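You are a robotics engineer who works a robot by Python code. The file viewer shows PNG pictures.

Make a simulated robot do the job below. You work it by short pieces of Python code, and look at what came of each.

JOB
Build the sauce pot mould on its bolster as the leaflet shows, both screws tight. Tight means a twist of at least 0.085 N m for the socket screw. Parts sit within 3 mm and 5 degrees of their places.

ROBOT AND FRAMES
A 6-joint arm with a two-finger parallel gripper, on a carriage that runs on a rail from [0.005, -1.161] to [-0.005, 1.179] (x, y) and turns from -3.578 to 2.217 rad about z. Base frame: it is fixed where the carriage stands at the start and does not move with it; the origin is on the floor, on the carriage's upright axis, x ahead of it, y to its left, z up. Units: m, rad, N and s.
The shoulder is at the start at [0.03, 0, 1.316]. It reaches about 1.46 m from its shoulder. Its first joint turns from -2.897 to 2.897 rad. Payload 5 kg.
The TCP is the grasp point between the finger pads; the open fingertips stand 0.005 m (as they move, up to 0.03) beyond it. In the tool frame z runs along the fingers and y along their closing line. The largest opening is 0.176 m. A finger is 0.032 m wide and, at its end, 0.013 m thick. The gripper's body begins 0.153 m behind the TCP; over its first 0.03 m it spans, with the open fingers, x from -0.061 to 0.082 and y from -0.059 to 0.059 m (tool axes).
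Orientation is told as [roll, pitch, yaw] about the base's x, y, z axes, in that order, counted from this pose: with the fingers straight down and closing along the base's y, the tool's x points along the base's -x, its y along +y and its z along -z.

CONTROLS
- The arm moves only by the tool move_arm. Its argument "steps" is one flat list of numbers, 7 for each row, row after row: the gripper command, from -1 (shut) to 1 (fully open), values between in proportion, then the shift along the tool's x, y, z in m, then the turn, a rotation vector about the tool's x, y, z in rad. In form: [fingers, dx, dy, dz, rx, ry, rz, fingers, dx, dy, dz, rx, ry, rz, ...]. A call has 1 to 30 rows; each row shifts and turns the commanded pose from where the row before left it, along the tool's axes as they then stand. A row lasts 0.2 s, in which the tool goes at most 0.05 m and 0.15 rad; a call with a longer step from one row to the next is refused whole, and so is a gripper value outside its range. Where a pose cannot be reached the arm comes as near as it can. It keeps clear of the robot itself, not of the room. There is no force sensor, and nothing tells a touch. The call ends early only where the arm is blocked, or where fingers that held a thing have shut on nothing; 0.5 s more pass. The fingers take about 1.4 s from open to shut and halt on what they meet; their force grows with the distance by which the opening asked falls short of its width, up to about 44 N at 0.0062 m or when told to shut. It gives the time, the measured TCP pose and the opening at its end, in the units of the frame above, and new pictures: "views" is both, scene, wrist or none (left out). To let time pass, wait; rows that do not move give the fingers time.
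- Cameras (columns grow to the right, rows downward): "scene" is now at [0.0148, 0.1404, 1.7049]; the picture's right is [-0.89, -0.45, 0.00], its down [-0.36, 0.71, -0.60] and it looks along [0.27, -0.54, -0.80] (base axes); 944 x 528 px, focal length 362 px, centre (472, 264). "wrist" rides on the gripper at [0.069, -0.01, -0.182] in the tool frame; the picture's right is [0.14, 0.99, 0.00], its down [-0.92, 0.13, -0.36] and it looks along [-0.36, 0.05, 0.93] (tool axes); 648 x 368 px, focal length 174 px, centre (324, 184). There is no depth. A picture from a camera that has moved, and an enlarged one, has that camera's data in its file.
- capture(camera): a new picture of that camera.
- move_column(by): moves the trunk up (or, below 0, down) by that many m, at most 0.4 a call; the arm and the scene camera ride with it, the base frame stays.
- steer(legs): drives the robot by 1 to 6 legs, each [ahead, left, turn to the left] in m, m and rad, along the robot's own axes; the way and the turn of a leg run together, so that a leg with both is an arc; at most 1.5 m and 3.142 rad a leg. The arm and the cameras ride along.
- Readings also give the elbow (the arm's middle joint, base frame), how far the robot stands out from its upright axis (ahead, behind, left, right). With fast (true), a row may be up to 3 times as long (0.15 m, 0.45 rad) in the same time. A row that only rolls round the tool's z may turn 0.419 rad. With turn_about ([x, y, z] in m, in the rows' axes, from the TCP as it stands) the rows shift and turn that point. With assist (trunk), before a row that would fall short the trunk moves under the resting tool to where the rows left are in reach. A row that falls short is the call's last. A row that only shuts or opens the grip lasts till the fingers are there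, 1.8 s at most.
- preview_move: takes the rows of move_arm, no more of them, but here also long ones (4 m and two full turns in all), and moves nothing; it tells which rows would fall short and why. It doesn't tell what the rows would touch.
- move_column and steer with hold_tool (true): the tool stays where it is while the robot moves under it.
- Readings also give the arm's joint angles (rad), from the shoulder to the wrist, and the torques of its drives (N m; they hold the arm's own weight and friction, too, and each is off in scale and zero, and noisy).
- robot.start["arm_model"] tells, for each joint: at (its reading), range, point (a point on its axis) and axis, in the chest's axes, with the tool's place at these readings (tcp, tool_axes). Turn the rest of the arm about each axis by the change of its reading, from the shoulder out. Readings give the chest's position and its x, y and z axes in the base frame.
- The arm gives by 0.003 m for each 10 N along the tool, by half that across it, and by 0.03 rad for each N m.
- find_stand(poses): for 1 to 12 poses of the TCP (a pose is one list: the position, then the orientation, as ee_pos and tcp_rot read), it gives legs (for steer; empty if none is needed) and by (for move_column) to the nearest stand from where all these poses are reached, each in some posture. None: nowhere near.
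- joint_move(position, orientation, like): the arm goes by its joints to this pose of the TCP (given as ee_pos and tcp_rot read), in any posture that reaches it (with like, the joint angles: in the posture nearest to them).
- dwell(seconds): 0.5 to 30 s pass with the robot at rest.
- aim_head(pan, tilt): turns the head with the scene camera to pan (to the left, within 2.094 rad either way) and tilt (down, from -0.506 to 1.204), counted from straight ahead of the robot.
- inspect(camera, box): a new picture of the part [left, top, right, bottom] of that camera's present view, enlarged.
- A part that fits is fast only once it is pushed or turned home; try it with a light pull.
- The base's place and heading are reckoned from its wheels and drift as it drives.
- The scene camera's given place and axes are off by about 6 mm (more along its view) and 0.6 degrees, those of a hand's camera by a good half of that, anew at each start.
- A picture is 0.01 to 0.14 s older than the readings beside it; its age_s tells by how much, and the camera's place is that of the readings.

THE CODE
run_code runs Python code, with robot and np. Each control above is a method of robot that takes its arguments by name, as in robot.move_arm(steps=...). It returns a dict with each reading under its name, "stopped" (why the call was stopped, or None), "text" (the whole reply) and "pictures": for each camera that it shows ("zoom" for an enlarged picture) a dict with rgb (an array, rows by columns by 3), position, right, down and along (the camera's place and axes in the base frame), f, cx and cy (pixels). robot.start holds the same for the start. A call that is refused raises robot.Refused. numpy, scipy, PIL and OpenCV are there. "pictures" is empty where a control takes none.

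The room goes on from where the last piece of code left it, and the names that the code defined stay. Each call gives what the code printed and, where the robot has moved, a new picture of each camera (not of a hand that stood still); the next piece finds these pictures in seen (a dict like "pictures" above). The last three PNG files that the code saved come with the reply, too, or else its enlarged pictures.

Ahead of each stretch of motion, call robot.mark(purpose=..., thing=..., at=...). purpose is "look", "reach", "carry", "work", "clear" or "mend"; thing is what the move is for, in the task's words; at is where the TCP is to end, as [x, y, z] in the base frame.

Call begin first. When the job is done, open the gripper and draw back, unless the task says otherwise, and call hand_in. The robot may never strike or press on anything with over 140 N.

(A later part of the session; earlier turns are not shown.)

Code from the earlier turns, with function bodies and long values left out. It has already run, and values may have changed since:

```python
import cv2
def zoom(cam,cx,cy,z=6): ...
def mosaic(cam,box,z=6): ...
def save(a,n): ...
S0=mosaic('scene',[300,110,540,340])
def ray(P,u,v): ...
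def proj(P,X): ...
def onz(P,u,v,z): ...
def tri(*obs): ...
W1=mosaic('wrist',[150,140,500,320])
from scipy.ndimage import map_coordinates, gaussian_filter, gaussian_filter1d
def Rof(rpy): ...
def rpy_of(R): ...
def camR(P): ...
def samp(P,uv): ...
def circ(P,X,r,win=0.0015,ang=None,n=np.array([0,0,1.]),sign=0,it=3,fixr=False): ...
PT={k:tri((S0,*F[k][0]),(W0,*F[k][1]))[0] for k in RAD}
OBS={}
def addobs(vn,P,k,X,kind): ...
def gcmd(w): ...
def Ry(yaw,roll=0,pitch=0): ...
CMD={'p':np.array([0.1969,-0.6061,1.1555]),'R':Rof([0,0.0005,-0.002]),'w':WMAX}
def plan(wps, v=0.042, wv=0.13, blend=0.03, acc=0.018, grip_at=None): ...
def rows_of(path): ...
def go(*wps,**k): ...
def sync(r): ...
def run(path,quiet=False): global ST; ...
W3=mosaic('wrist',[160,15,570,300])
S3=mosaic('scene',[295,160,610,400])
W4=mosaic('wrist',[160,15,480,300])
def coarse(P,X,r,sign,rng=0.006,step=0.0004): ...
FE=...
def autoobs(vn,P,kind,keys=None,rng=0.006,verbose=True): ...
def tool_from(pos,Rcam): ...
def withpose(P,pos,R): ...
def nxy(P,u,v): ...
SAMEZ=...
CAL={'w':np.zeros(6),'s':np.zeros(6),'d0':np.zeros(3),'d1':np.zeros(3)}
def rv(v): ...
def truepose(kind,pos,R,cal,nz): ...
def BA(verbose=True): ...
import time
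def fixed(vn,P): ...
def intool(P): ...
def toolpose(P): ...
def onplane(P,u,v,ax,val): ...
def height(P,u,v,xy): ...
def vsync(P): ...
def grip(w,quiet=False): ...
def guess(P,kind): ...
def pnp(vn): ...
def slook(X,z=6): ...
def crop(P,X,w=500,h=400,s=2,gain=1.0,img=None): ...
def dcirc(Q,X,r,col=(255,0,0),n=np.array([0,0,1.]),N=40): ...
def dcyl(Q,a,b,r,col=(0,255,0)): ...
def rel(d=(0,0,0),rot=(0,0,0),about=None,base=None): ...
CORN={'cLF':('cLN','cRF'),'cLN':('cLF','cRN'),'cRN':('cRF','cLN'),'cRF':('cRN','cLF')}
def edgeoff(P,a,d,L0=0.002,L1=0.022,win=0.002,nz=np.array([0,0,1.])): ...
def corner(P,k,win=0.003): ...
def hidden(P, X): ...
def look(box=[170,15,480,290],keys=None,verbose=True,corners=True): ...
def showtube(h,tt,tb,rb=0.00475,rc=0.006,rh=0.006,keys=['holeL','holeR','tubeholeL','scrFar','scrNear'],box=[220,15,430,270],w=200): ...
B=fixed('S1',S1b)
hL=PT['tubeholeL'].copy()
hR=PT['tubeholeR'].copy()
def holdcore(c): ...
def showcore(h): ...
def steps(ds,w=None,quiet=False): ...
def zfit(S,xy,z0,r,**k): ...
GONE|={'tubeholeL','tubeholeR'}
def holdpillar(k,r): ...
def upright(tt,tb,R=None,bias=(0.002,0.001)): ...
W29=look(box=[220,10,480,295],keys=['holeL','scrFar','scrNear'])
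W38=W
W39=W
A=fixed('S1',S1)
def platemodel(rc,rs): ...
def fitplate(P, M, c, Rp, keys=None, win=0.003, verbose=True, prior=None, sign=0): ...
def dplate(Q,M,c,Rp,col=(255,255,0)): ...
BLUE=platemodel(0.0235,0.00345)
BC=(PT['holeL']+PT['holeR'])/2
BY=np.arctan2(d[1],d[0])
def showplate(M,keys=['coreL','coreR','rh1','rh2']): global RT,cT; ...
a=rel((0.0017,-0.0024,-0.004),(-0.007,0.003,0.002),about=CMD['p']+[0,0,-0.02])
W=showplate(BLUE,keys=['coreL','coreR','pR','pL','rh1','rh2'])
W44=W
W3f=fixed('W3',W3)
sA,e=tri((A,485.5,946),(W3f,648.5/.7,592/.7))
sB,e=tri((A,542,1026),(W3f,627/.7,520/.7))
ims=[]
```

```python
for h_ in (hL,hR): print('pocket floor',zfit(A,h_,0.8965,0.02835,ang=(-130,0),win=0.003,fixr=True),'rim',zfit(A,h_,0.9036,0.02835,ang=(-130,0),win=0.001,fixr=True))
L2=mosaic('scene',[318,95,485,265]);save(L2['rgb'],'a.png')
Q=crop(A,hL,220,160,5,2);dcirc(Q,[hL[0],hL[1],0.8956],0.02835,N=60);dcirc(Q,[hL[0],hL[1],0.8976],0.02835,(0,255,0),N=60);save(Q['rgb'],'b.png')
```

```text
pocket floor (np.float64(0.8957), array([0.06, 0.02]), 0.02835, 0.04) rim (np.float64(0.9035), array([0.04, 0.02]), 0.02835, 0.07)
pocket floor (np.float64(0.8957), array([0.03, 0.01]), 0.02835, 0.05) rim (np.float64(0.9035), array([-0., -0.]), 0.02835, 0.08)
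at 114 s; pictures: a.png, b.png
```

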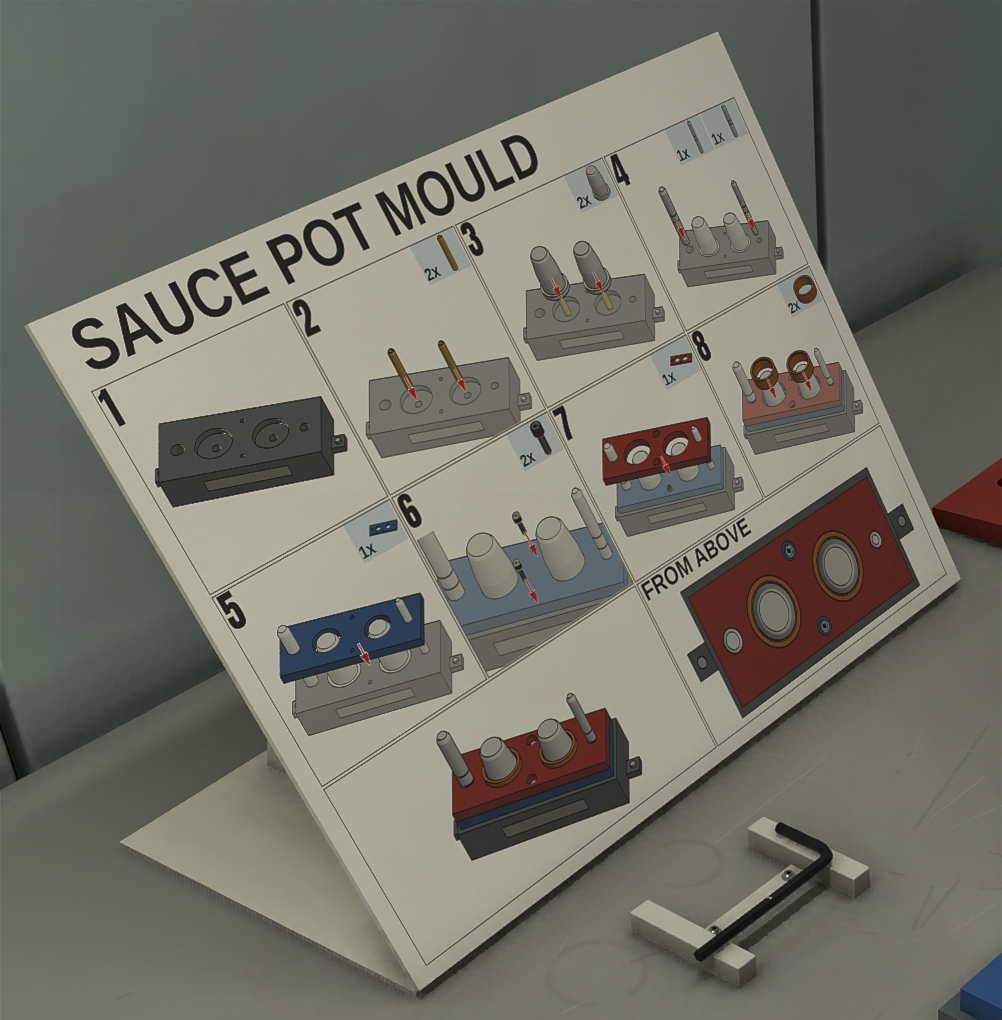

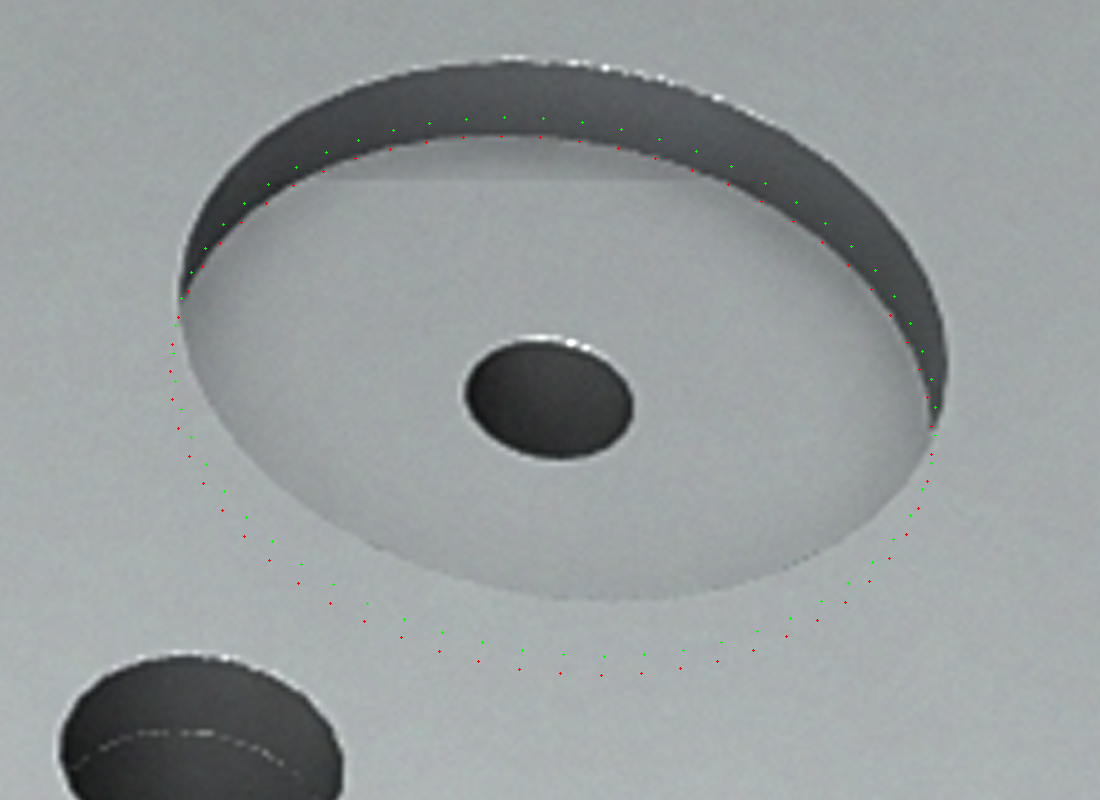

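```python
def ortho(P,x0,x1,y0,y1,z,res=0.0003):
    xs=np.arange(x0,x1,res);ys=np.arange(y0,y1,res);X=np.stack([*np.meshgrid(xs,ys),np.full((len(ys),len(xs)),z)],-1)
    I=samp(P,proj(P,X)).mean(-1);return gaussian_filter(I,1.2)-gaussian_filter(I,6)
W4f=fixed('W4',W4);W1f=fixed('W1',W1)
for nm,Pa,Pb,box in [('A/W29',A,W29,(0.49,0.60,-0.84,-0.77)),('A/W1',A,W1f,(0.52,0.56,-0.66,-0.56)),('B/W3',B,W3f,(0.33,0.42,-0.36,-0.26)),('A/W38',A,W38,(0.49,0.54,-0.48,-0.42)),('S0/W3',fixed('S0',S0),W3f,(0.34,0.41,-0.40,-0.30)),('S0/W4',fixed('S0',S0),W4f,(0.44,0.53,-0.35,-0.28))]:
    zs=np.arange(0.860,0.870,0.00025);cs=[]
    for z in zs:
        a=np.clip(ortho(Pa,*box,z),-3,3);b=np.clip(ortho(Pb,*box,z),-3,3);cs.append((a*b).mean()/a.std()/b.std())
    print(nm,zs[np.argmax(cs)].round(4),np.max(cs).round(2),np.min(cs).round(2))
Hm=cv2.getPerspectiveTransform(np.float32([[30,326],[718,32],[961,580],[421,992]]),np.float32([[0,0],[3000,0],[3000,2200],[0,2200]]))
a=np.clip(cv2.warpPerspective(L2['rgb'],Hm,(3000,2200),flags=cv2.INTER_CUBIC)*1.45,0,255).astype(np.uint8)
save(np.hstack([a[300:850,1500:2220],a[950:1500,60:780]]),'a.png')
```

```text
A/W29 0.8637 0.11 -0.02
A/W1 0.8635 0.87 -0.32
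B/W3 0.8697 0.02 -0.02
A/W38 0.8637 0.84 -0.02
S0/W3 0.8635 0.74 -0.17
S0/W4 0.8635 0.31 -0.14
at 114 s; pictures: a.png
```

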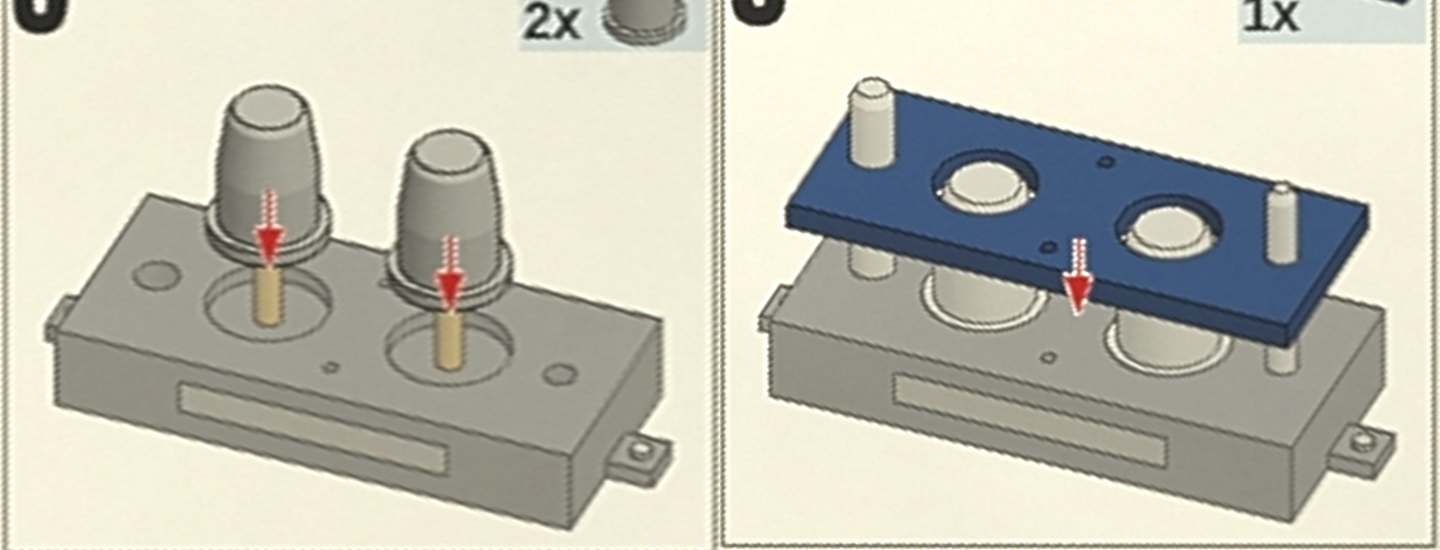

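```python
def scrpos(s):
    ob=[]
    for P,a in ((W38,None),(W3f,None),(W39,None)):
        X,r_,e=circ(P,s,0.005,sign=1,win=0.0015);ob.append((P,*proj(P,X)))
    for P in (A,W4f,fixed('S0',S0)):
        d=s-P['position'];a0=np.degrees(np.arctan2(d[1],d[0]));X,r_,e=circ(P,s,0.005,sign=1,win=0.0015,ang=(a0-75,a0+75),fixr=True);ob.append((P,*proj(P,X)))
    return tri(*ob)
sA,e=scrpos(sA-[0,0,0.001]);print(sA,e);sB,e=scrpos(sB-[0,0,0.001]);print(sB,e)
ZT=0.8636
PT['bNear']=np.r_[PT['scrNear'][:2],0.9156];PT['bFar']=np.r_[PT['scrFar'][:2],0.9156];FE['bNear']=(0.0034,1);FE['bFar']=(0.0034,1);GONE|={'scrNear','scrFar'}
robot.mark(purpose='clear',thing='blue plate',at=[BC[0],BC[1],1.05])
tg=rel((0,0,0.001));run([(tg[0],tg[1],0.0),(tg[0],tg[1],0.112)],quiet=True)
c=CMD['p'].copy();OFF=np.array([0.003,-0.001,0.0005]);ys=np.radians(112)
robot.mark(purpose='reach',thing='first socket screw',at=[sB[0],sB[1],0.905])
go(([c[0],c[1],1.055],None,0.112),([0.40,-0.50,1.055],Ry(ys-0.1),0.06),(OFF+[sB[0],sB[1],1.0],Ry(ys),0.03),(OFF+[sB[0],sB[1],0.918],None,0.024))
def showscrew(s,box=[200,15,430,240],keys=['coreL','coreR','pL','bNear','bFar','rh1','rh2'],extra=None):
    W=look(box=box,keys=keys);p,R=toolpose(W);print('target in tool',R.T@(s-p))
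    Q=crop(W,s,240,240,3,1.0);S=slook(s);Q2=crop(S,s,144,144,5,1.0)
    for q in (Q,Q2):
        q['rgb']=(255*(q['rgb']/255.)**0.6).astype(np.uint8);dcirc(q,s,0.005 if extra is None else 0.0034,N=24)
        for X,r_ in (extra or []): dcirc(q,p+R@X,r_,(0,255,0),N=20)
    save(np.hstack([Q['rgb'],Q2['rgb']]),'a.png');W['Q']=Q;W['Q2']=Q2;W['S']=S;return W
W=showscrew(sB,box=[110,15,430,240])
```

```text
[ 0.4165 -0.4513  0.8858] [0.0, 0.1, 0.1, 0.0, 0.2, 0.0]
[ 0.3841 -0.4338  0.8858] [0.1, 0.0, 0.1, 0.0, 0.1, 0.1]
t 118.3 pos [0.3821, -0.4328, 0.9184] err mm [-5.   2.  -0.1] rot [0.003, -0.001, 1.955] w 0.0257 q7 -2.669 tq [0.31, -36.7, 1.19, -10.96, -0.01, -0.2, 0.22]
W45 {'pL': 0.3, 'rh1': 0.2, 'rh2': 0.3, 'cLF': 1.0, 'cLN': 0.5} 
 nz [ 1.1  1.4 -0.9  1.   3.3 -0.5] tool [ 0.3815 -0.4305  0.917 ] [ 0.007  -0.0036  1.9546] vs cmd mm [-5.6  4.4 -1.5] mrad [ 0.7  7.8 -0.1]
target in tool [ 0.0042 -0.0014  0.0312]
at 118 s; pictures: scene, wrist, a.png
```

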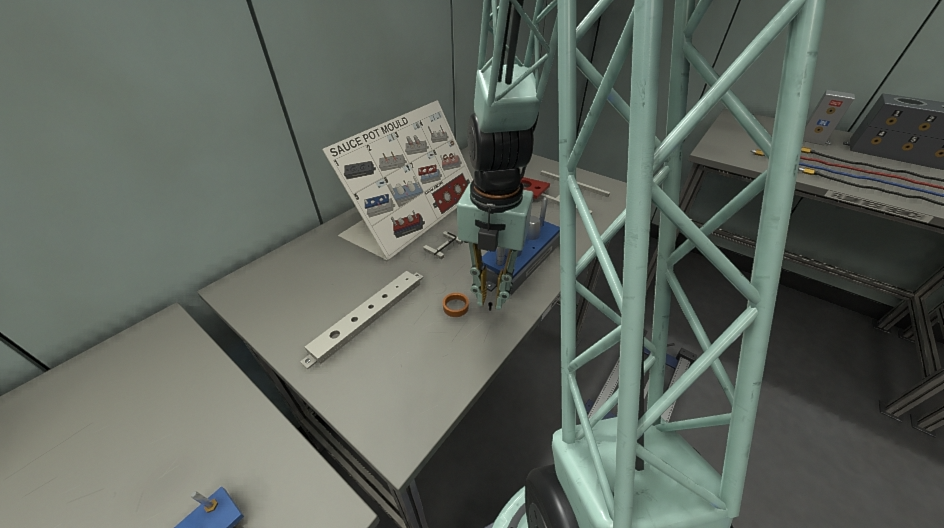

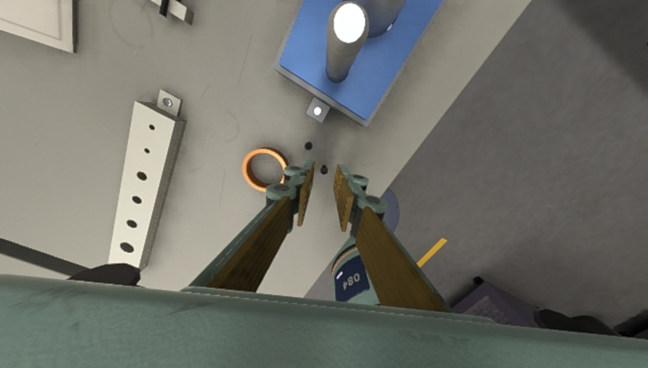

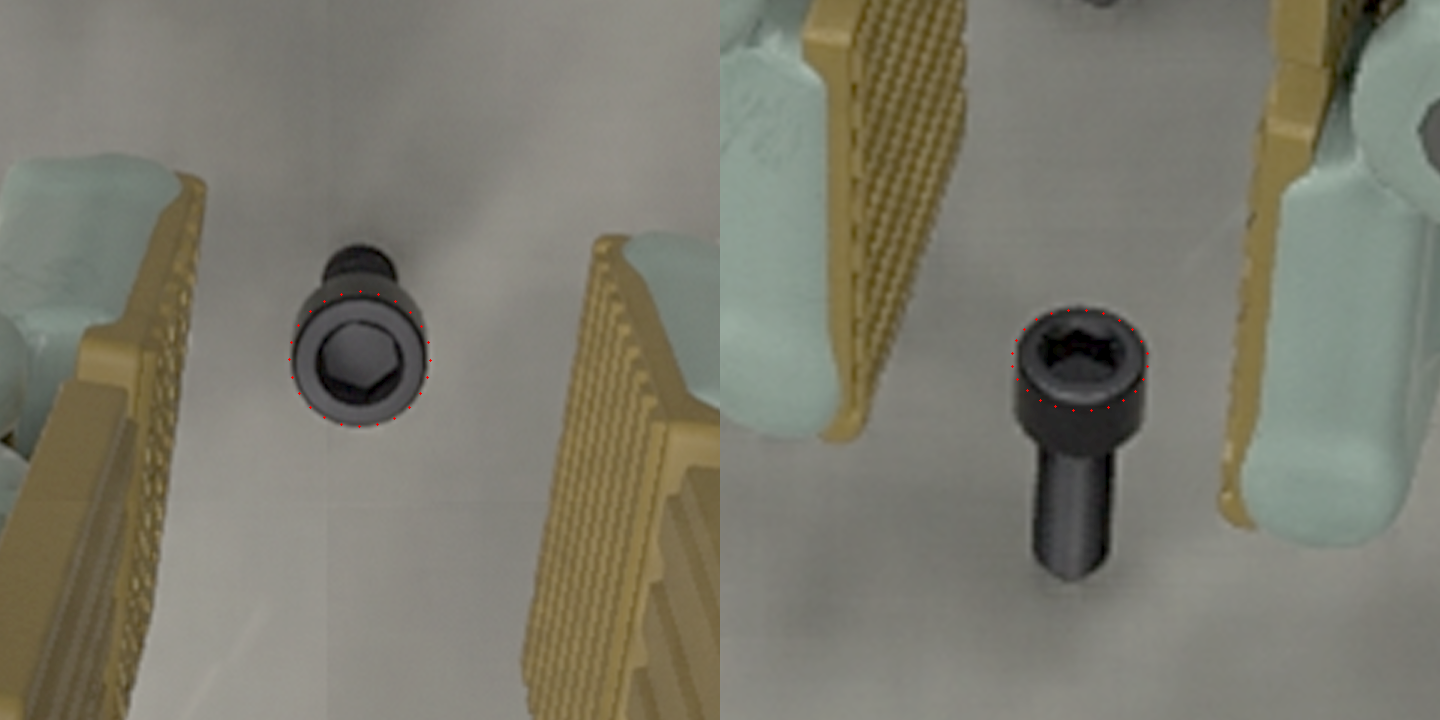

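```python
W45=W;old=PT['holeL'].copy();oldPT={k:v.copy() for k,v in PT.items()}
OBS['W43'].pop('coreL',None)
SAMEZ+= [['coreL','coreR'],['pL','pR']]
t0=time.time();BA(verbose=False);print(time.time()-t0,{k:(v*1000).round(1) for k,v in CAL.items()})
sh=PT['holeL']-old;print('shift',sh)
for k in PT:
    if k in('bNear','bFar'): PT[k]=PT[k]+sh
    print(k,((PT[k]-oldPT[k]-sh)*1000).round(1),end='; ')
S3f=fixed('S3',S3);sA=sA+sh;sB=sB+sh;BC=BC+sh;ZT+=sh[2]
W=fixed('W45',W45);p,R=toolpose(W);print('\ntool',p,rpy_of(R),'screw in tool',R.T@(sB-p))
Q=withpose(W45['Q'],W['position'],camR(W));Q2=withpose(W45['Q2'],S3f['position'],camR(S3f))
X,e=tri((Q,525,668),(Q2,1228-720,521));x=R.T@(X-p);print('far tip corner',x,e,'near corner',onplane(intool(Q),597,240,2,x[2]))
print('head',tri((Q,359,360),(Q2,360,355)))
```

```text
5.15448260307312 {'w': array([ 0.3,  1.7, -0.6,  2.6, -5. , -5.3]), 's': array([-7.3, -3.6, 10.3, -0.8,  2.2, -1.8]), 'd0': array([ 0.8,  1. , -0.5]), 'd1': array([ 1. ,  1.2, -0.5])}
shift [-0.0002 -0.0004  0.0003]
holeL [0. 0. 0.]; holeR [-0.1  0.4  0. ]; tubeholeL [-0.   0.1  0. ]; tubeholeR [-0.   0.2  0. ]; scrFar [-0.1  0.2  0. ]; scrNear [0.  0.2 0. ]; rh1 [-0.2 -0.1  0.2]; rh2 [-0.2 -0.2  0.2]; tube1top [-0.2 -0.3  0.1]; tube2top [-0.2 -0.3  0.1]; thintop [-0.2 -0.4  0.1]; thicktop [-0.2 -0.5  0.1]; core1top [-0.4 -0.2  0.1]; core2top [ 0.1 -0.4  0.1]; cLF [-0.1 -0.1  0. ]; cLN [ 0.1 -0.   0. ]; cRN [0.  0.4 0. ]; cRF [-0.1  0.3  0. ]; coreR [-0.2  0.4  0.2]; coreL [-0.2  0.4  0.2]; pL [-0.3  0.2  0.1]; pR [-0.3  0.4  0.1]; bNear [0. 0. 0.]; bFar [0. 0. 0.]; 
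tool [ 0.3812 -0.4317  0.9168] [ 0.005  -0.0022  1.9547] screw in tool [ 0.0035 -0.0017  0.0307]
far tip corner [-0.0151  0.0131  0.0236] [0.2, 0.2] near corner [0.0165 0.0127 0.0236]
head (array([ 0.3841, -0.4345,  0.8866]), [0.0, 0.0])
at 118 s; pictures: none, as the robot has not moved
```

```python
GC=np.array([0.0005,-0.0005,0.0179])
d=sB-(p+R@GC);print(d)
a=rel(d+[0,0,0.0003],(0,-0.004,0),about=CMD['p']+[0,0,-0.02])
run([(a[0]+[0,0,0.007],a[1],0.024),(a[0]+[0,0,0.002],a[1],0.02),(a[0],a[1],0.017)])
W=showscrew(sB,box=[110,15,430,240])
```

```text
[ 0.0022 -0.0023 -0.0128]
t 119.1 pos [0.3837, -0.4368, 0.9064] err mm [-5.5  0.4  0.4] rot [0.001, -0.001, 1.955] w 0.0171 q7 -2.672 tq [-0.78, -40.2, 0.99, -9.65, -0.08, 0.02, 0.16]
W46 {'pL': 0.0, 'rh1': 0.1, 'rh2': 0.1, 'cLF': 0.1, 'cLN': 0.2} 
 nz [ 0.4  0.7 -1.2  0.1  0.   1.5] tool [ 0.3831 -0.4357  0.9059] [ 0.0036 -0.0024  1.9549] vs cmd mm [-6.1  1.5 -0.1] mrad [0.9 8.2 0.1]
target in tool [-0.0009 -0.0014  0.0198]
at 119 s; pictures: scene, wrist, a.png
```

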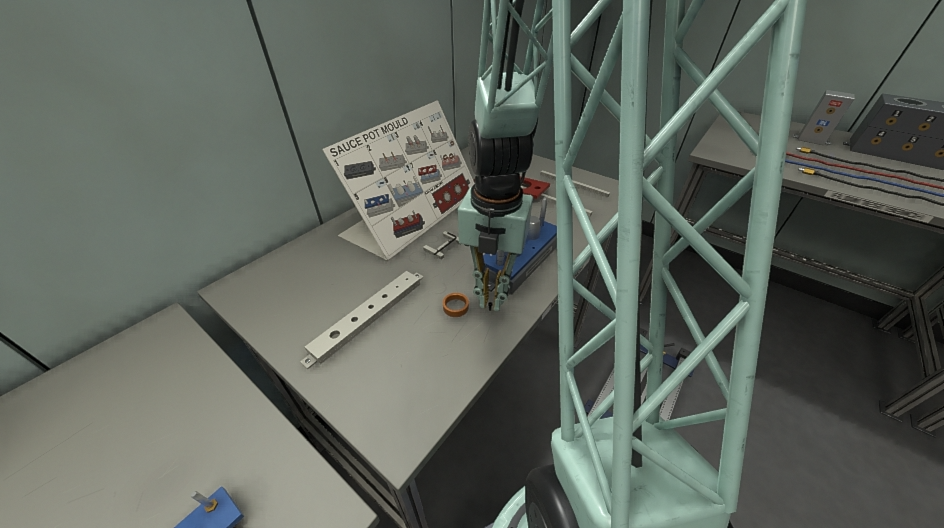

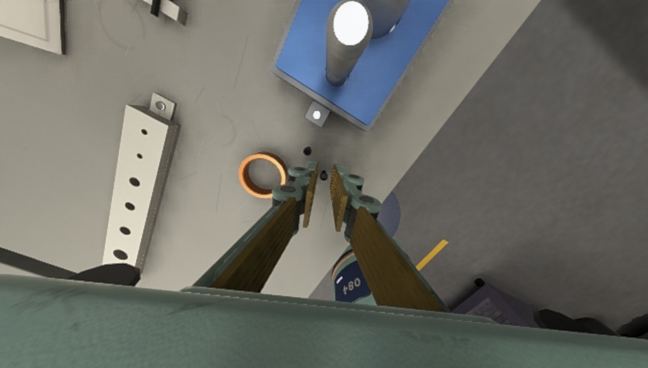

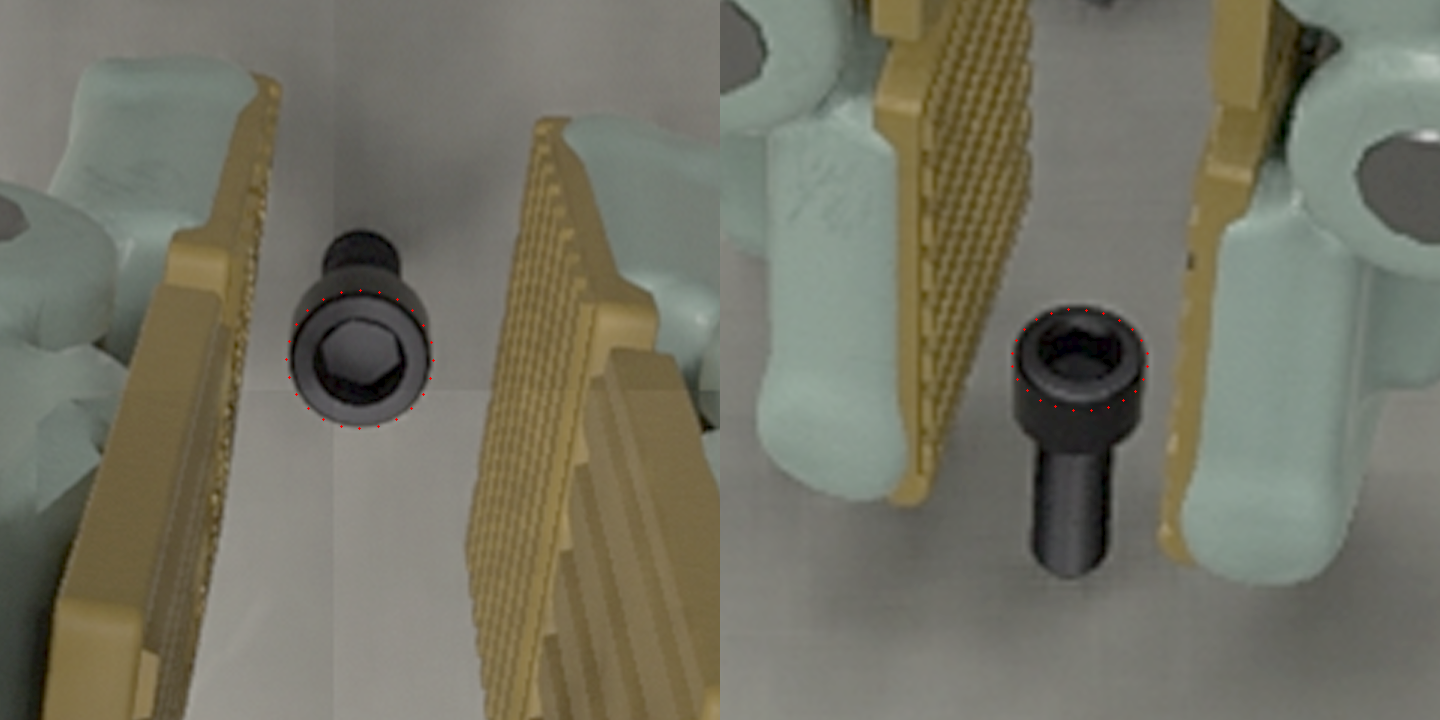

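```python
p,R=toolpose(W);d=sB-(p+R@[0.0002,-0.0005,0.017]);print(d)
a=rel(d)
run([(a[0],a[1],0.017),(a[0],a[1],0.0)])
W=showscrew(sB,box=[110,15,430,240])
p,R=toolpose(W);X,r_,e=circ(W,sB,0.005,sign=1,win=0.002,ang=(112-60,112+60),fixr=True);print(X-sB,e,R.T@(X-p))
```

```text
[ 0.0004  0.0014 -0.0028]
t 120.0 pos [0.3848, -0.4342, 0.9036] err mm [-4.8  1.6  0.4] rot [0.001, -0.001, 1.955] w 0.0096 q7 -2.669 tq [-0.12, -39.98, 0.75, -9.45, -0.01, 0.02, 0.31]
W47 {'pL': 0.1, 'rh1': 0.1, 'rh2': 0.1, 'cLF': 0.2, 'cLN': 0.3} 
 nz [-1.4  1.3 -0.2  0.2  0.4 -0.7] tool [ 0.3832 -0.4338  0.903 ] [ 0.0038 -0.0016  1.9547] vs cmd mm [-6.3  1.9 -0.2] mrad [ 0.1  8.1 -0. ]
target in tool [ 0.0007 -0.0005  0.0169]
[ 0.0001 -0.0002  0.    ] 0.027500234051932918 [ 0.0009 -0.0006  0.0169]
at 120 s; pictures: scene, wrist, a.png
```

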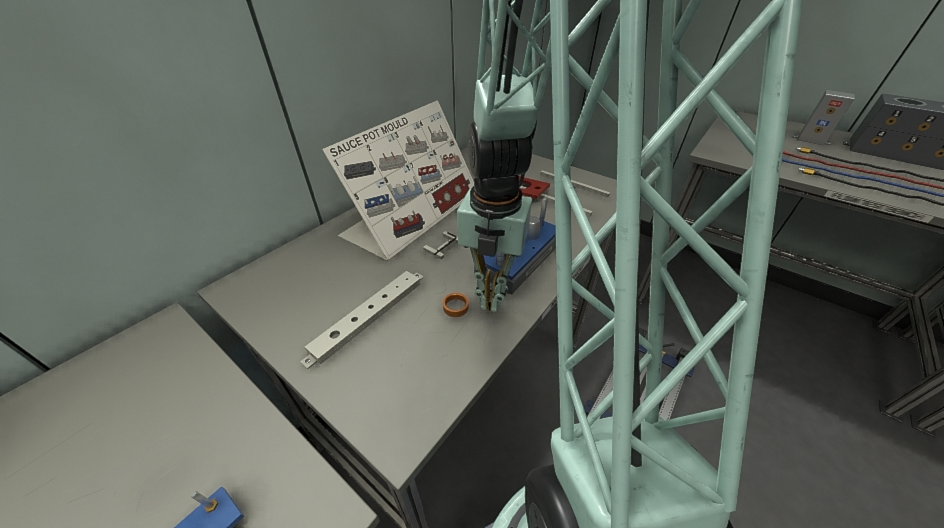

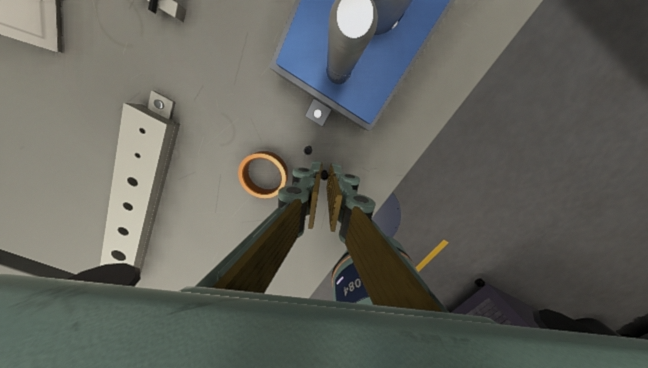

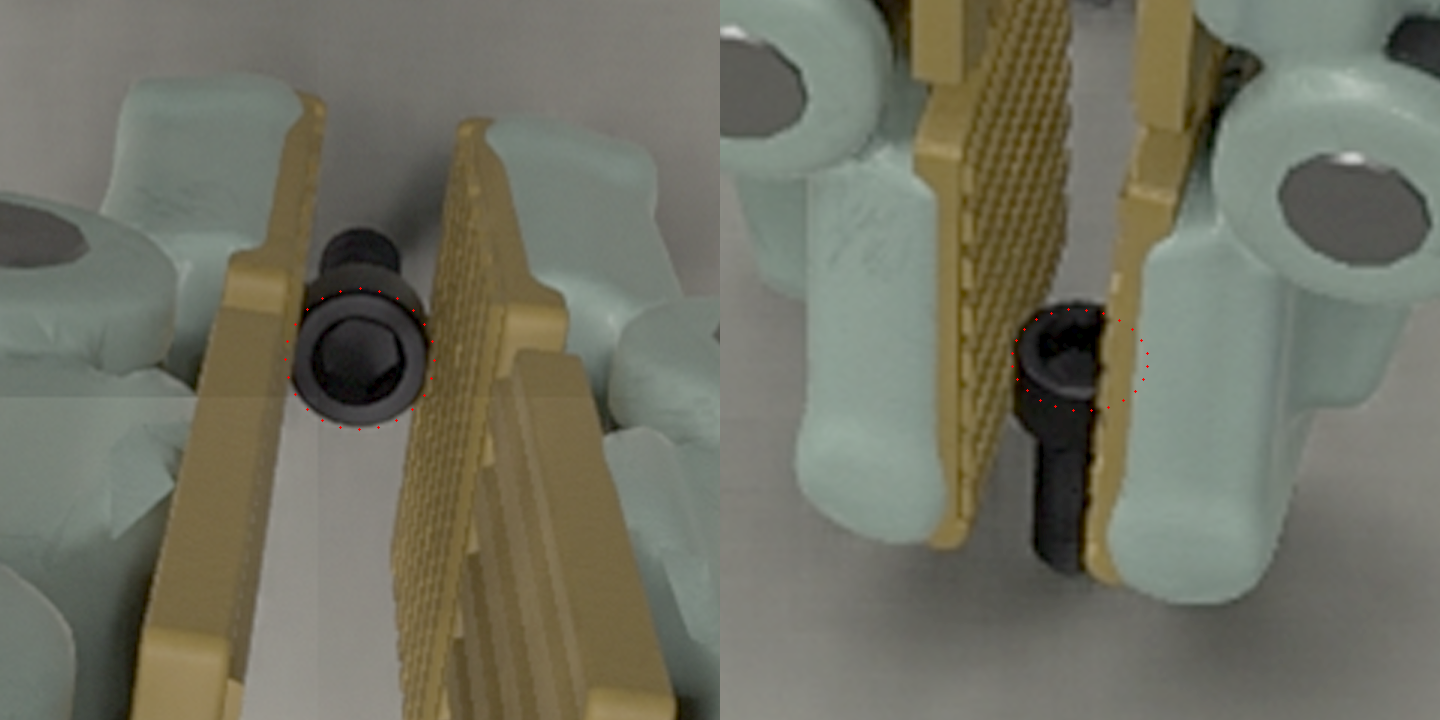

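```python
st=R.T@(X-p)-[0,0,0.0005];sb=R.T@(sB-[0,0,0.022]-p)-[0,0,0.0005];print(st,sb)
CMD['p']=CMD['p']+[-0.0058,0.0018,0];CMD['R']=rv([0.001,0.006,-0.0005])@CMD['R']
hN=PT['bNear'].copy();hF=PT['bFar'].copy();c=CMD['p'].copy();ys=np.radians(110)
end=hN-Ry(ys)@sb+[0,0,0.005]
robot.mark(purpose='carry',thing='first socket screw',at=[hN[0],hN[1],0.942])
go(([c[0],c[1],0.97],None,None),([0.385,-0.49,1.05],Ry(ys),None),([end[0],end[1],1.04],None,None),(end,None,None))
W=showscrew(hN,box=[170,15,430,290],keys=['coreL','coreR','pL','pR','bFar'],extra=[(st,0.005),(sb,0.003)])
p,R=toolpose(W);print('tip-hole',((p+R@sb-hN)*1000).round(1),'head',((p+R@st-hN)*1000).round(1))
```

```text
[ 0.0009 -0.0006  0.0164] [ 0.0007 -0.0006  0.0384]
t 122.9 pos [0.3933, -0.6295, 0.9593] err mm [ 1.1 -0.8 -0. ] rot [-0.003, 0.002, 1.918] w 0.0096 q7 -2.873 tq [-0.68, -48.45, 0.67, -16.19, 0.16, -0.15, 0.12]
W48 {'coreR': 0.2, 'pR': 0.2, 'bFar': 3.9, 'cRN': 10.2, 'cRF': 0.6} 
 nz [-0.3 -0.6 -0.7  0.3  2.1 -0.7] tool [ 0.3917 -0.629   0.9586] [-0.0008 -0.0004  1.9189] vs cmd mm [-0.4 -0.3 -0.8] mrad [ 0.7 -0.6 -0.9]
target in tool [ 0.0006 -0.0011  0.0426]
tip-hole [-0.4 -0.3  4.2] head [-0.4 -0.5 26.2]
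at 123 s; pictures: scene, wrist, a.png
```

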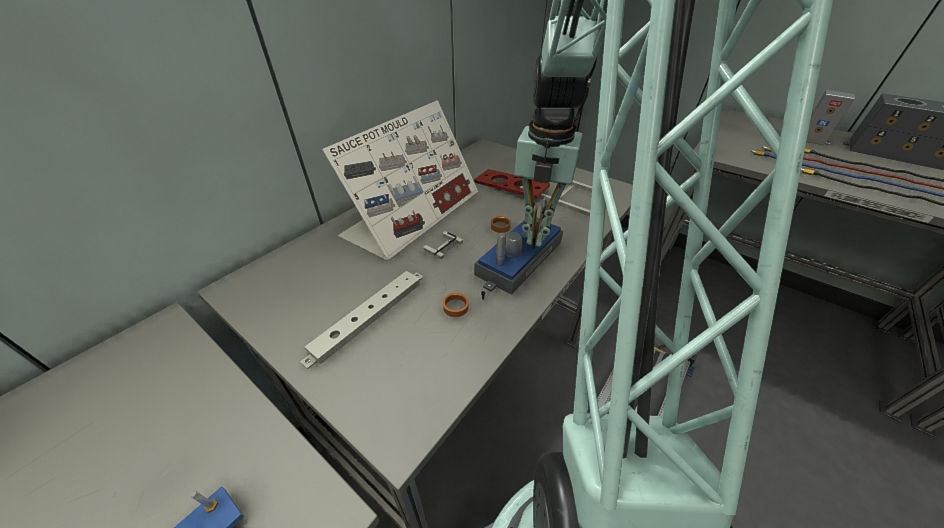

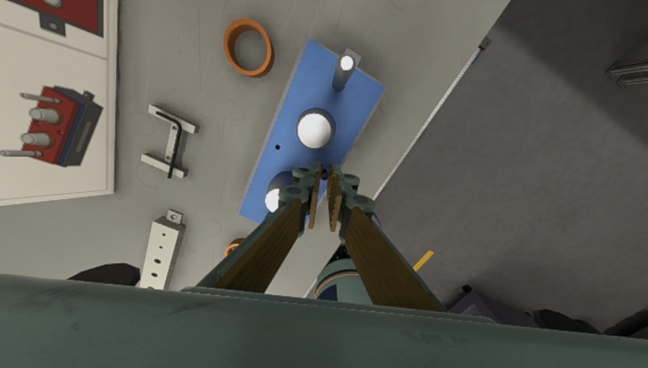

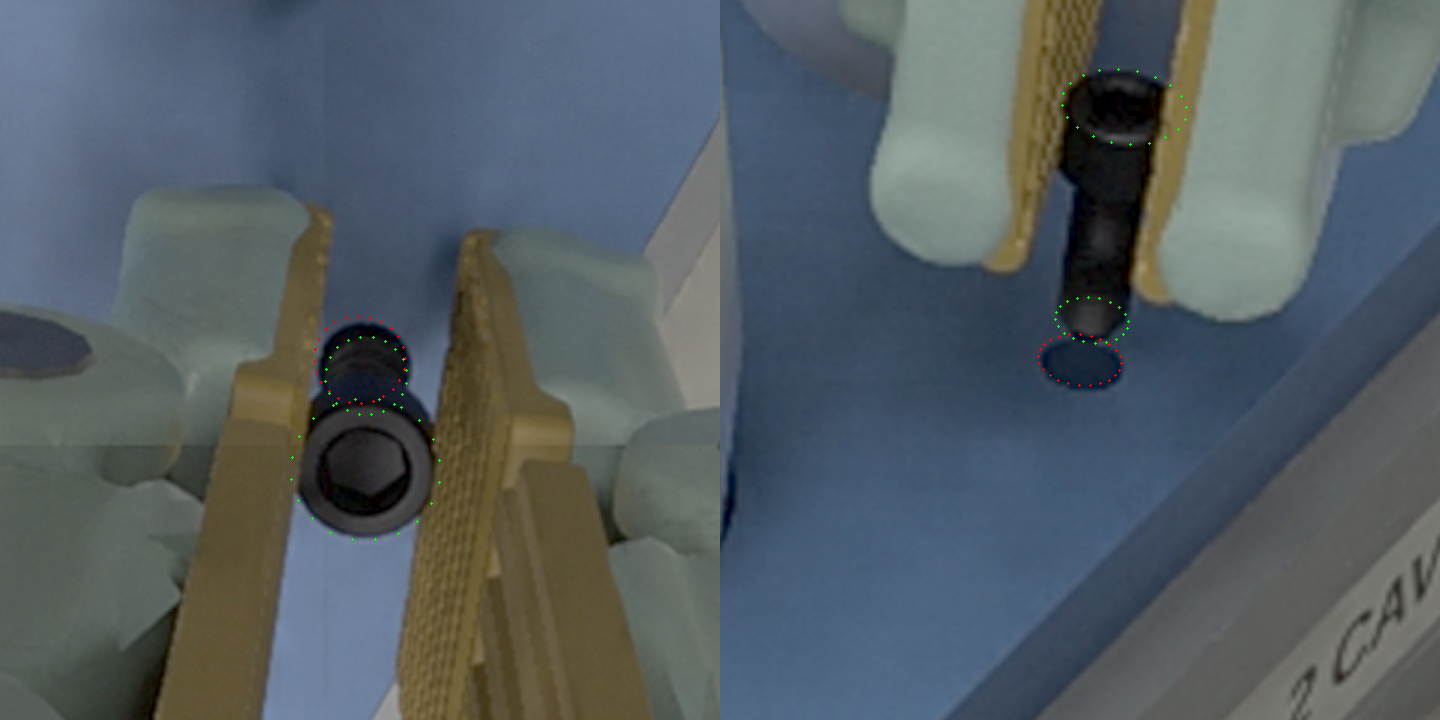

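```python
W48=W
Rb=rv([0,0,BY]);ZB=BC[2]+0.012
for k,(a,b) in {'bLF':(1,-1),'bLN':(1,1),'bRF':(-1,-1),'bRN':(-1,1)}.items(): PT[k]=np.r_[BC[:2],ZB]+Rb@[a*0.120,b*0.048,0]
CORN.update({'bLF':('bLN','bRF'),'bLN':('bLF','bRN'),'bRN':('bRF','bLN'),'bRF':('bRN','bLF')})
Sx=slook(BC)
for nm,P in (('W44',fixed('W44',W44)),('W45',fixed('W45',W45)),('W48',W48),('S',Sx)):
    for k in ['bLF','bLN','bRF','bRN']:
        X,sp,g=corner(P,k,0.0015)
        if sp<0.00011 and g>0.15: print(nm,k,((X-PT[k])*1000).round(2),end='; ')
    print([(k,((circ(P,PT[k],0.0034,sign=1)[0]-PT[k])*1000).round(2)) for k in('bNear','bFar')])
steps([(0.2,0.4,-2),(0.2,0.4,-4.5),(0.2,0.4,-8),(0.2,0.4,-12),(0.2,0.4,-15.5),(0.2,0.4,-17.8)])
W=showscrew(hN,box=[220,15,430,240],keys=['coreL','coreR','pL','pR'],extra=[(st,0.005),(sb,0.003)])
p,R=toolpose(W);print('tip-hole',((p+R@sb-hN)*1000).round(1),'head',((p+R@st-hN)*1000).round(1))
```

```text
W44 bLF [-0.04  0.49  0.  ]; W44 bLN [-0.14  0.51  0.  ]; W44 bRF [-0.33  0.26  0.  ]; W44 bRN [-0.35  0.35  0.  ]; [('bNear', array([-0.15,  0.38,  0.  ])), ('bFar', array([-0.29,  0.39,  0.  ]))]
W45 bLF [-0.6   0.47  0.  ]; W45 bLN [-0.71  0.49  0.  ]; code8:22: RuntimeWarning: invalid value encountered in divide
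  wt=np.clip(gm/np.median(gm),0,1)
Traceback (most recent call last):
  File "code62", line 11, in <module>
    print([(k,((circ(P,PT[k],0.0034,sign=1)[0]-PT[k])*1000).round(2)) for k in('bNear','bFar')])
                ~~~~^^^^^^^^^^^^^^^^^^^^^^^
  File "code8", line 24, in circ
    sol=least_squares(f,[0,0,r],loss='cauchy',f_scale=0.1,x_scale=1e-3)
ValueError: Residuals are not finite in the initial point.
at 123 s; pictures: 871_zoom.png
```

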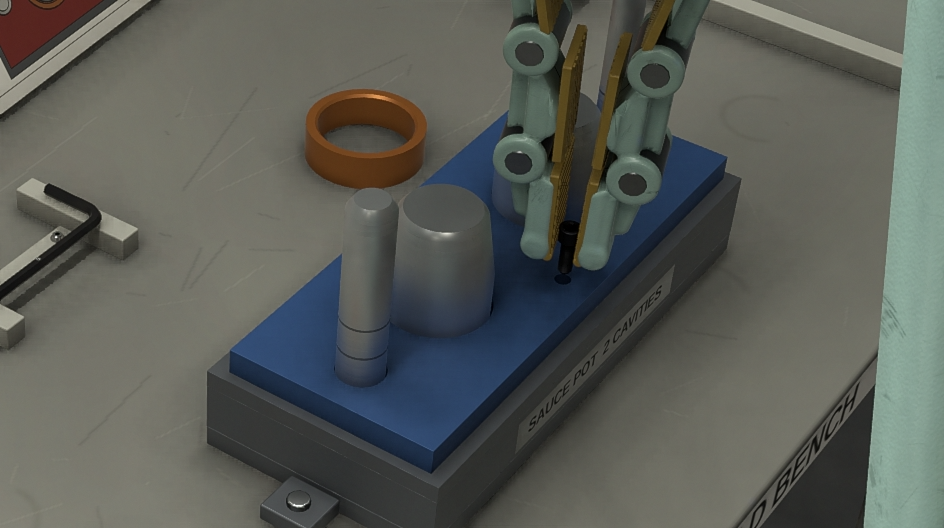

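```python
for k in ['bLF','bLN','bRF','bRN','bNear','bFar']: PT[k]=PT[k]+[-0.0004,0.0004,0]
for nm,P in (('W48',W48),('S',Sx)):
    for k in ['bLF','bLN','bRF','bRN','cLF','cLN']:
        X,sp,g=corner(P,k,0.0015)
        if sp<0.00011 and g>0.15: print(nm,k,((X-PT[k])*1000).round(2),end='; ')
GONE|={'cLF','cLN','cRF','cRN'}
hN=PT['bNear'].copy();hF=PT['bFar'].copy();print(hN,PT['scrNear'],hF,PT['scrFar'])
steps([(0.2,0.4,-2),(0.2,0.4,-4.5),(0.2,0.4,-8),(0.3,0.4,-12),(0.3,0.4,-15.5),(0.3,0.4,-17.8)])
W=showscrew(hN,box=[220,15,430,240],keys=['coreL','coreR','pL','pR','bFar'],extra=[(st,0.005),(sb,0.003)])
p,R=toolpose(W);print('tip-thread',((p+R@sb-PT['scrNear'])*1000).round(1),'head',((p+R@st-hN)*1000).round(1))
```

```text
W48 bLF [-0.11  0.16  0.  ]; W48 bRF [-0.12 -0.16  0.  ]; W48 bRN [-0.32 -0.19  0.  ]; S bLF [-0.21  0.2   0.  ]; S bLN [-0.21  0.27  0.  ]; S bRN [-0.3  0.2  0. ]; S cLN [0.02 0.03 0.  ]; [ 0.3926 -0.6287  0.9159] [ 0.393  -0.629   0.9039] [ 0.4607 -0.6285  0.9159] [ 0.4611 -0.6288  0.9039]
t 124.3 pos [0.3937, -0.6287, 0.9428] err mm [ 1.2 -0.4  1.3] rot [-0.005, 0.0, 1.916] w 0.0096 q7 -2.875 tq [-1.65, -48.55, 0.71, -14.75, -0.04, 0.11, 0.19]
W49 {'coreR': 0.8, 'pR': 0.5, 'bFar': 0.5, 'bRN': 0.5, 'bRF': 0.2} 
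 nz [-0.5 -0.8  1.1  2.1 -1.5 -0.4] tool [ 0.3922 -0.6285  0.942 ] [-0.0043 -0.0009  1.9186] vs cmd mm [-0.3 -0.2  0.5] mrad [ 2.4 -3.7 -1.2]
target in tool [ 0.0004 -0.0002  0.0261]
tip-thread [ 0.1  0.1 -0.3] head [ 0.5 -0.3  9.7]
at 124 s; pictures: scene, wrist, a.png
```

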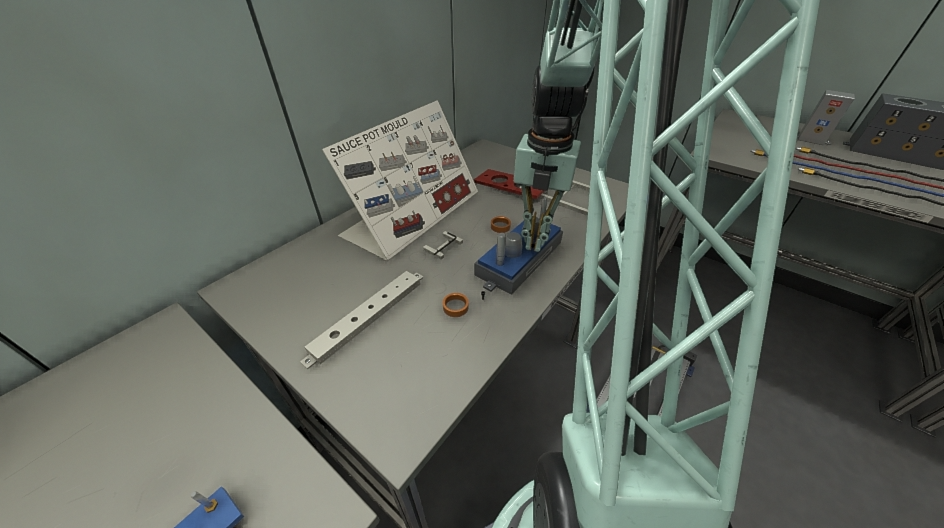

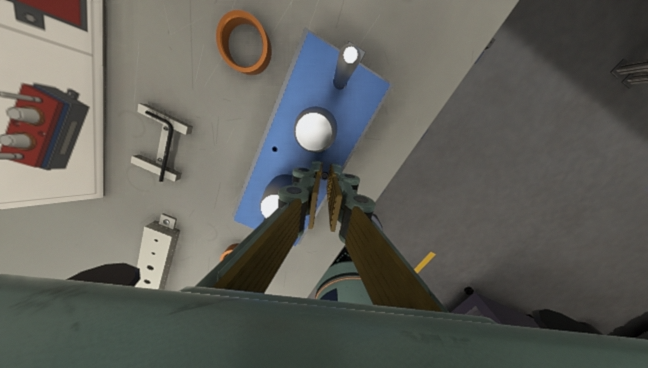

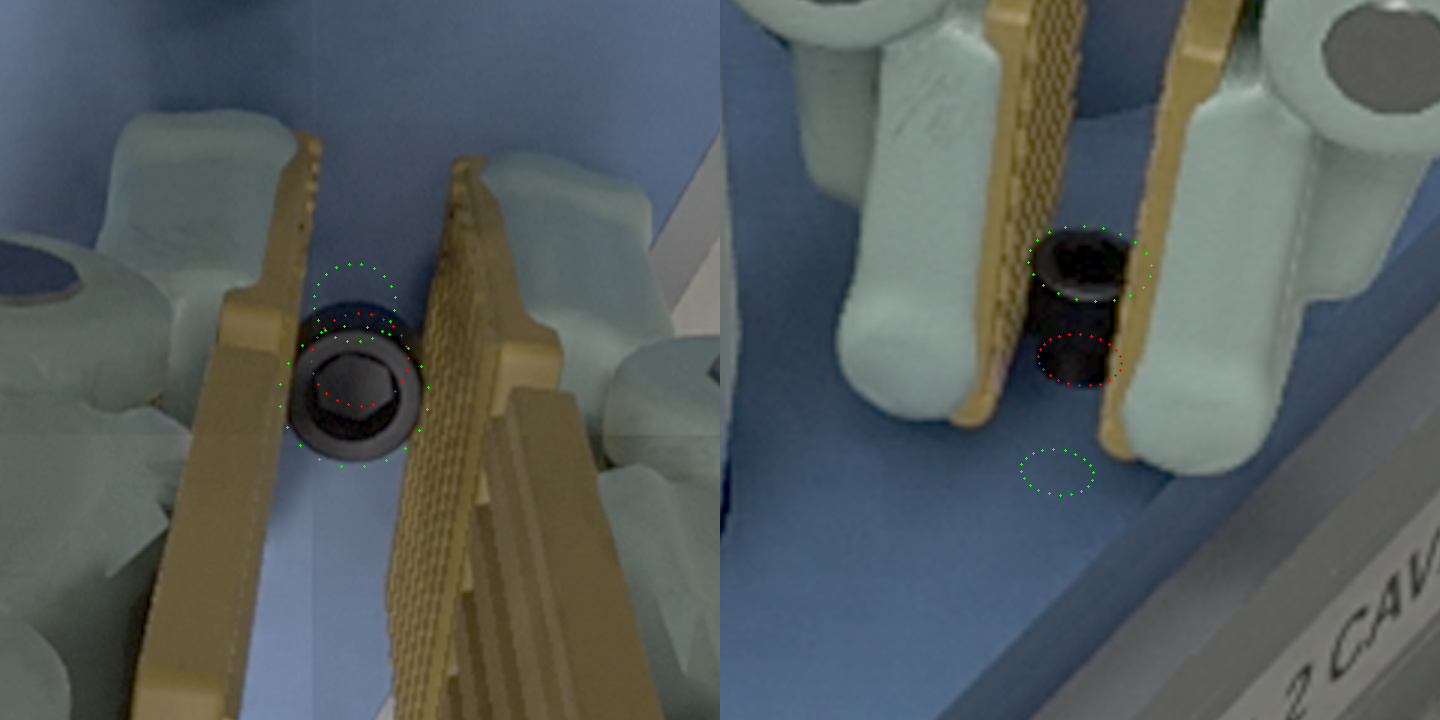

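```python
def rollpath(ang,p=None,R=None,w=None,stepmax=0.41):
    p=CMD['p'] if p is None else p;R=CMD['R'] if R is None else R;w=CMD['w'] if w is None else w
    n=int(np.ceil(abs(ang)/stepmax));return [(p.copy(),R@rv([0,0,ang*(i+1)/n]),w) for i in range(n)]
def hexang(W,X):
    # angle of the socket's corners about the vertical, modulo 60 degrees
    th=np.linspace(0,2*np.pi,180,endpoint=False);rs=np.linspace(0.0025,0.0031,7)
    I=samp(W,proj(W,X+rs[:,None,None]*np.stack([np.cos(th),np.sin(th),0*th],1))).mean((0,2))
    c=(-I*np.exp(6j*th)).mean();return round(np.degrees(np.angle(c))/6%60,1),round(abs(c),2)
def head(W,guess_,n=np.array([0,0,1.])):
    d=guess_-W['position'];a0=np.degrees(np.arctan2(d[1],d[0]))
    X,r_,e=circ(W,guess_,0.0049,sign=1,win=0.0015,ang=(a0-55,a0+55),fixr=True);return X
X=head(W,p+R@st);print('hex',hexang(W,X))
robot.mark(purpose='work',thing='first socket screw',at=[hN[0],hN[1],0.940])
p1=CMD['p']+[0,0,-0.0006]
run([(p1,CMD['R'],0)]+rollpath(0.82,p=p1))
W=showscrew(hN,box=[220,15,430,240],keys=['coreL','coreR','pL','pR','bFar'],extra=[(st,0.005)])
p,R=toolpose(W);X=head(W,p+R@st);print('hex',hexang(W,X),'head',((X-hN)*1000).round(1))
save(np.hstack([crop(W,hN+[0.02,-0.01,0.03],700,700,1,1.5)['rgb'],crop(W['S'],hN+[0.02,-0.01,0.035],280,280,2.5,1.5)['rgb']]),'b.png')
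```

```text
hex (np.float64(36.9), np.float64(0.6))
t 125.5 pos [0.3938, -0.6286, 0.9427] err mm [ 1.3 -0.3  1.8] rot [-0.004, 0.001, 1.1] w 0.0096 q7 -2.049 tq [0.46, -46.9, 0.52, -12.34, -0.03, 0.04, -0.18]
W50 {'coreR': 0.2, 'pR': 5.5, 'bRN': 10.6} 
 nz [ 0.4  0.2  0.6  0.9  0.6 -1.2] tool [ 0.3933 -0.6276  0.9417] [-0.0013 -0.0005  1.0979] vs cmd mm [0.8 0.7 0.8] mrad [-0.1 -1.4 -2. ]
target in tool [0.0014 0.0001 0.0258]
hex (np.float64(48.1), np.float64(1.31)) head [ 0.8 -0.   9.4]
at 126 s; pictures: scene, wrist, a.png, b.png
```

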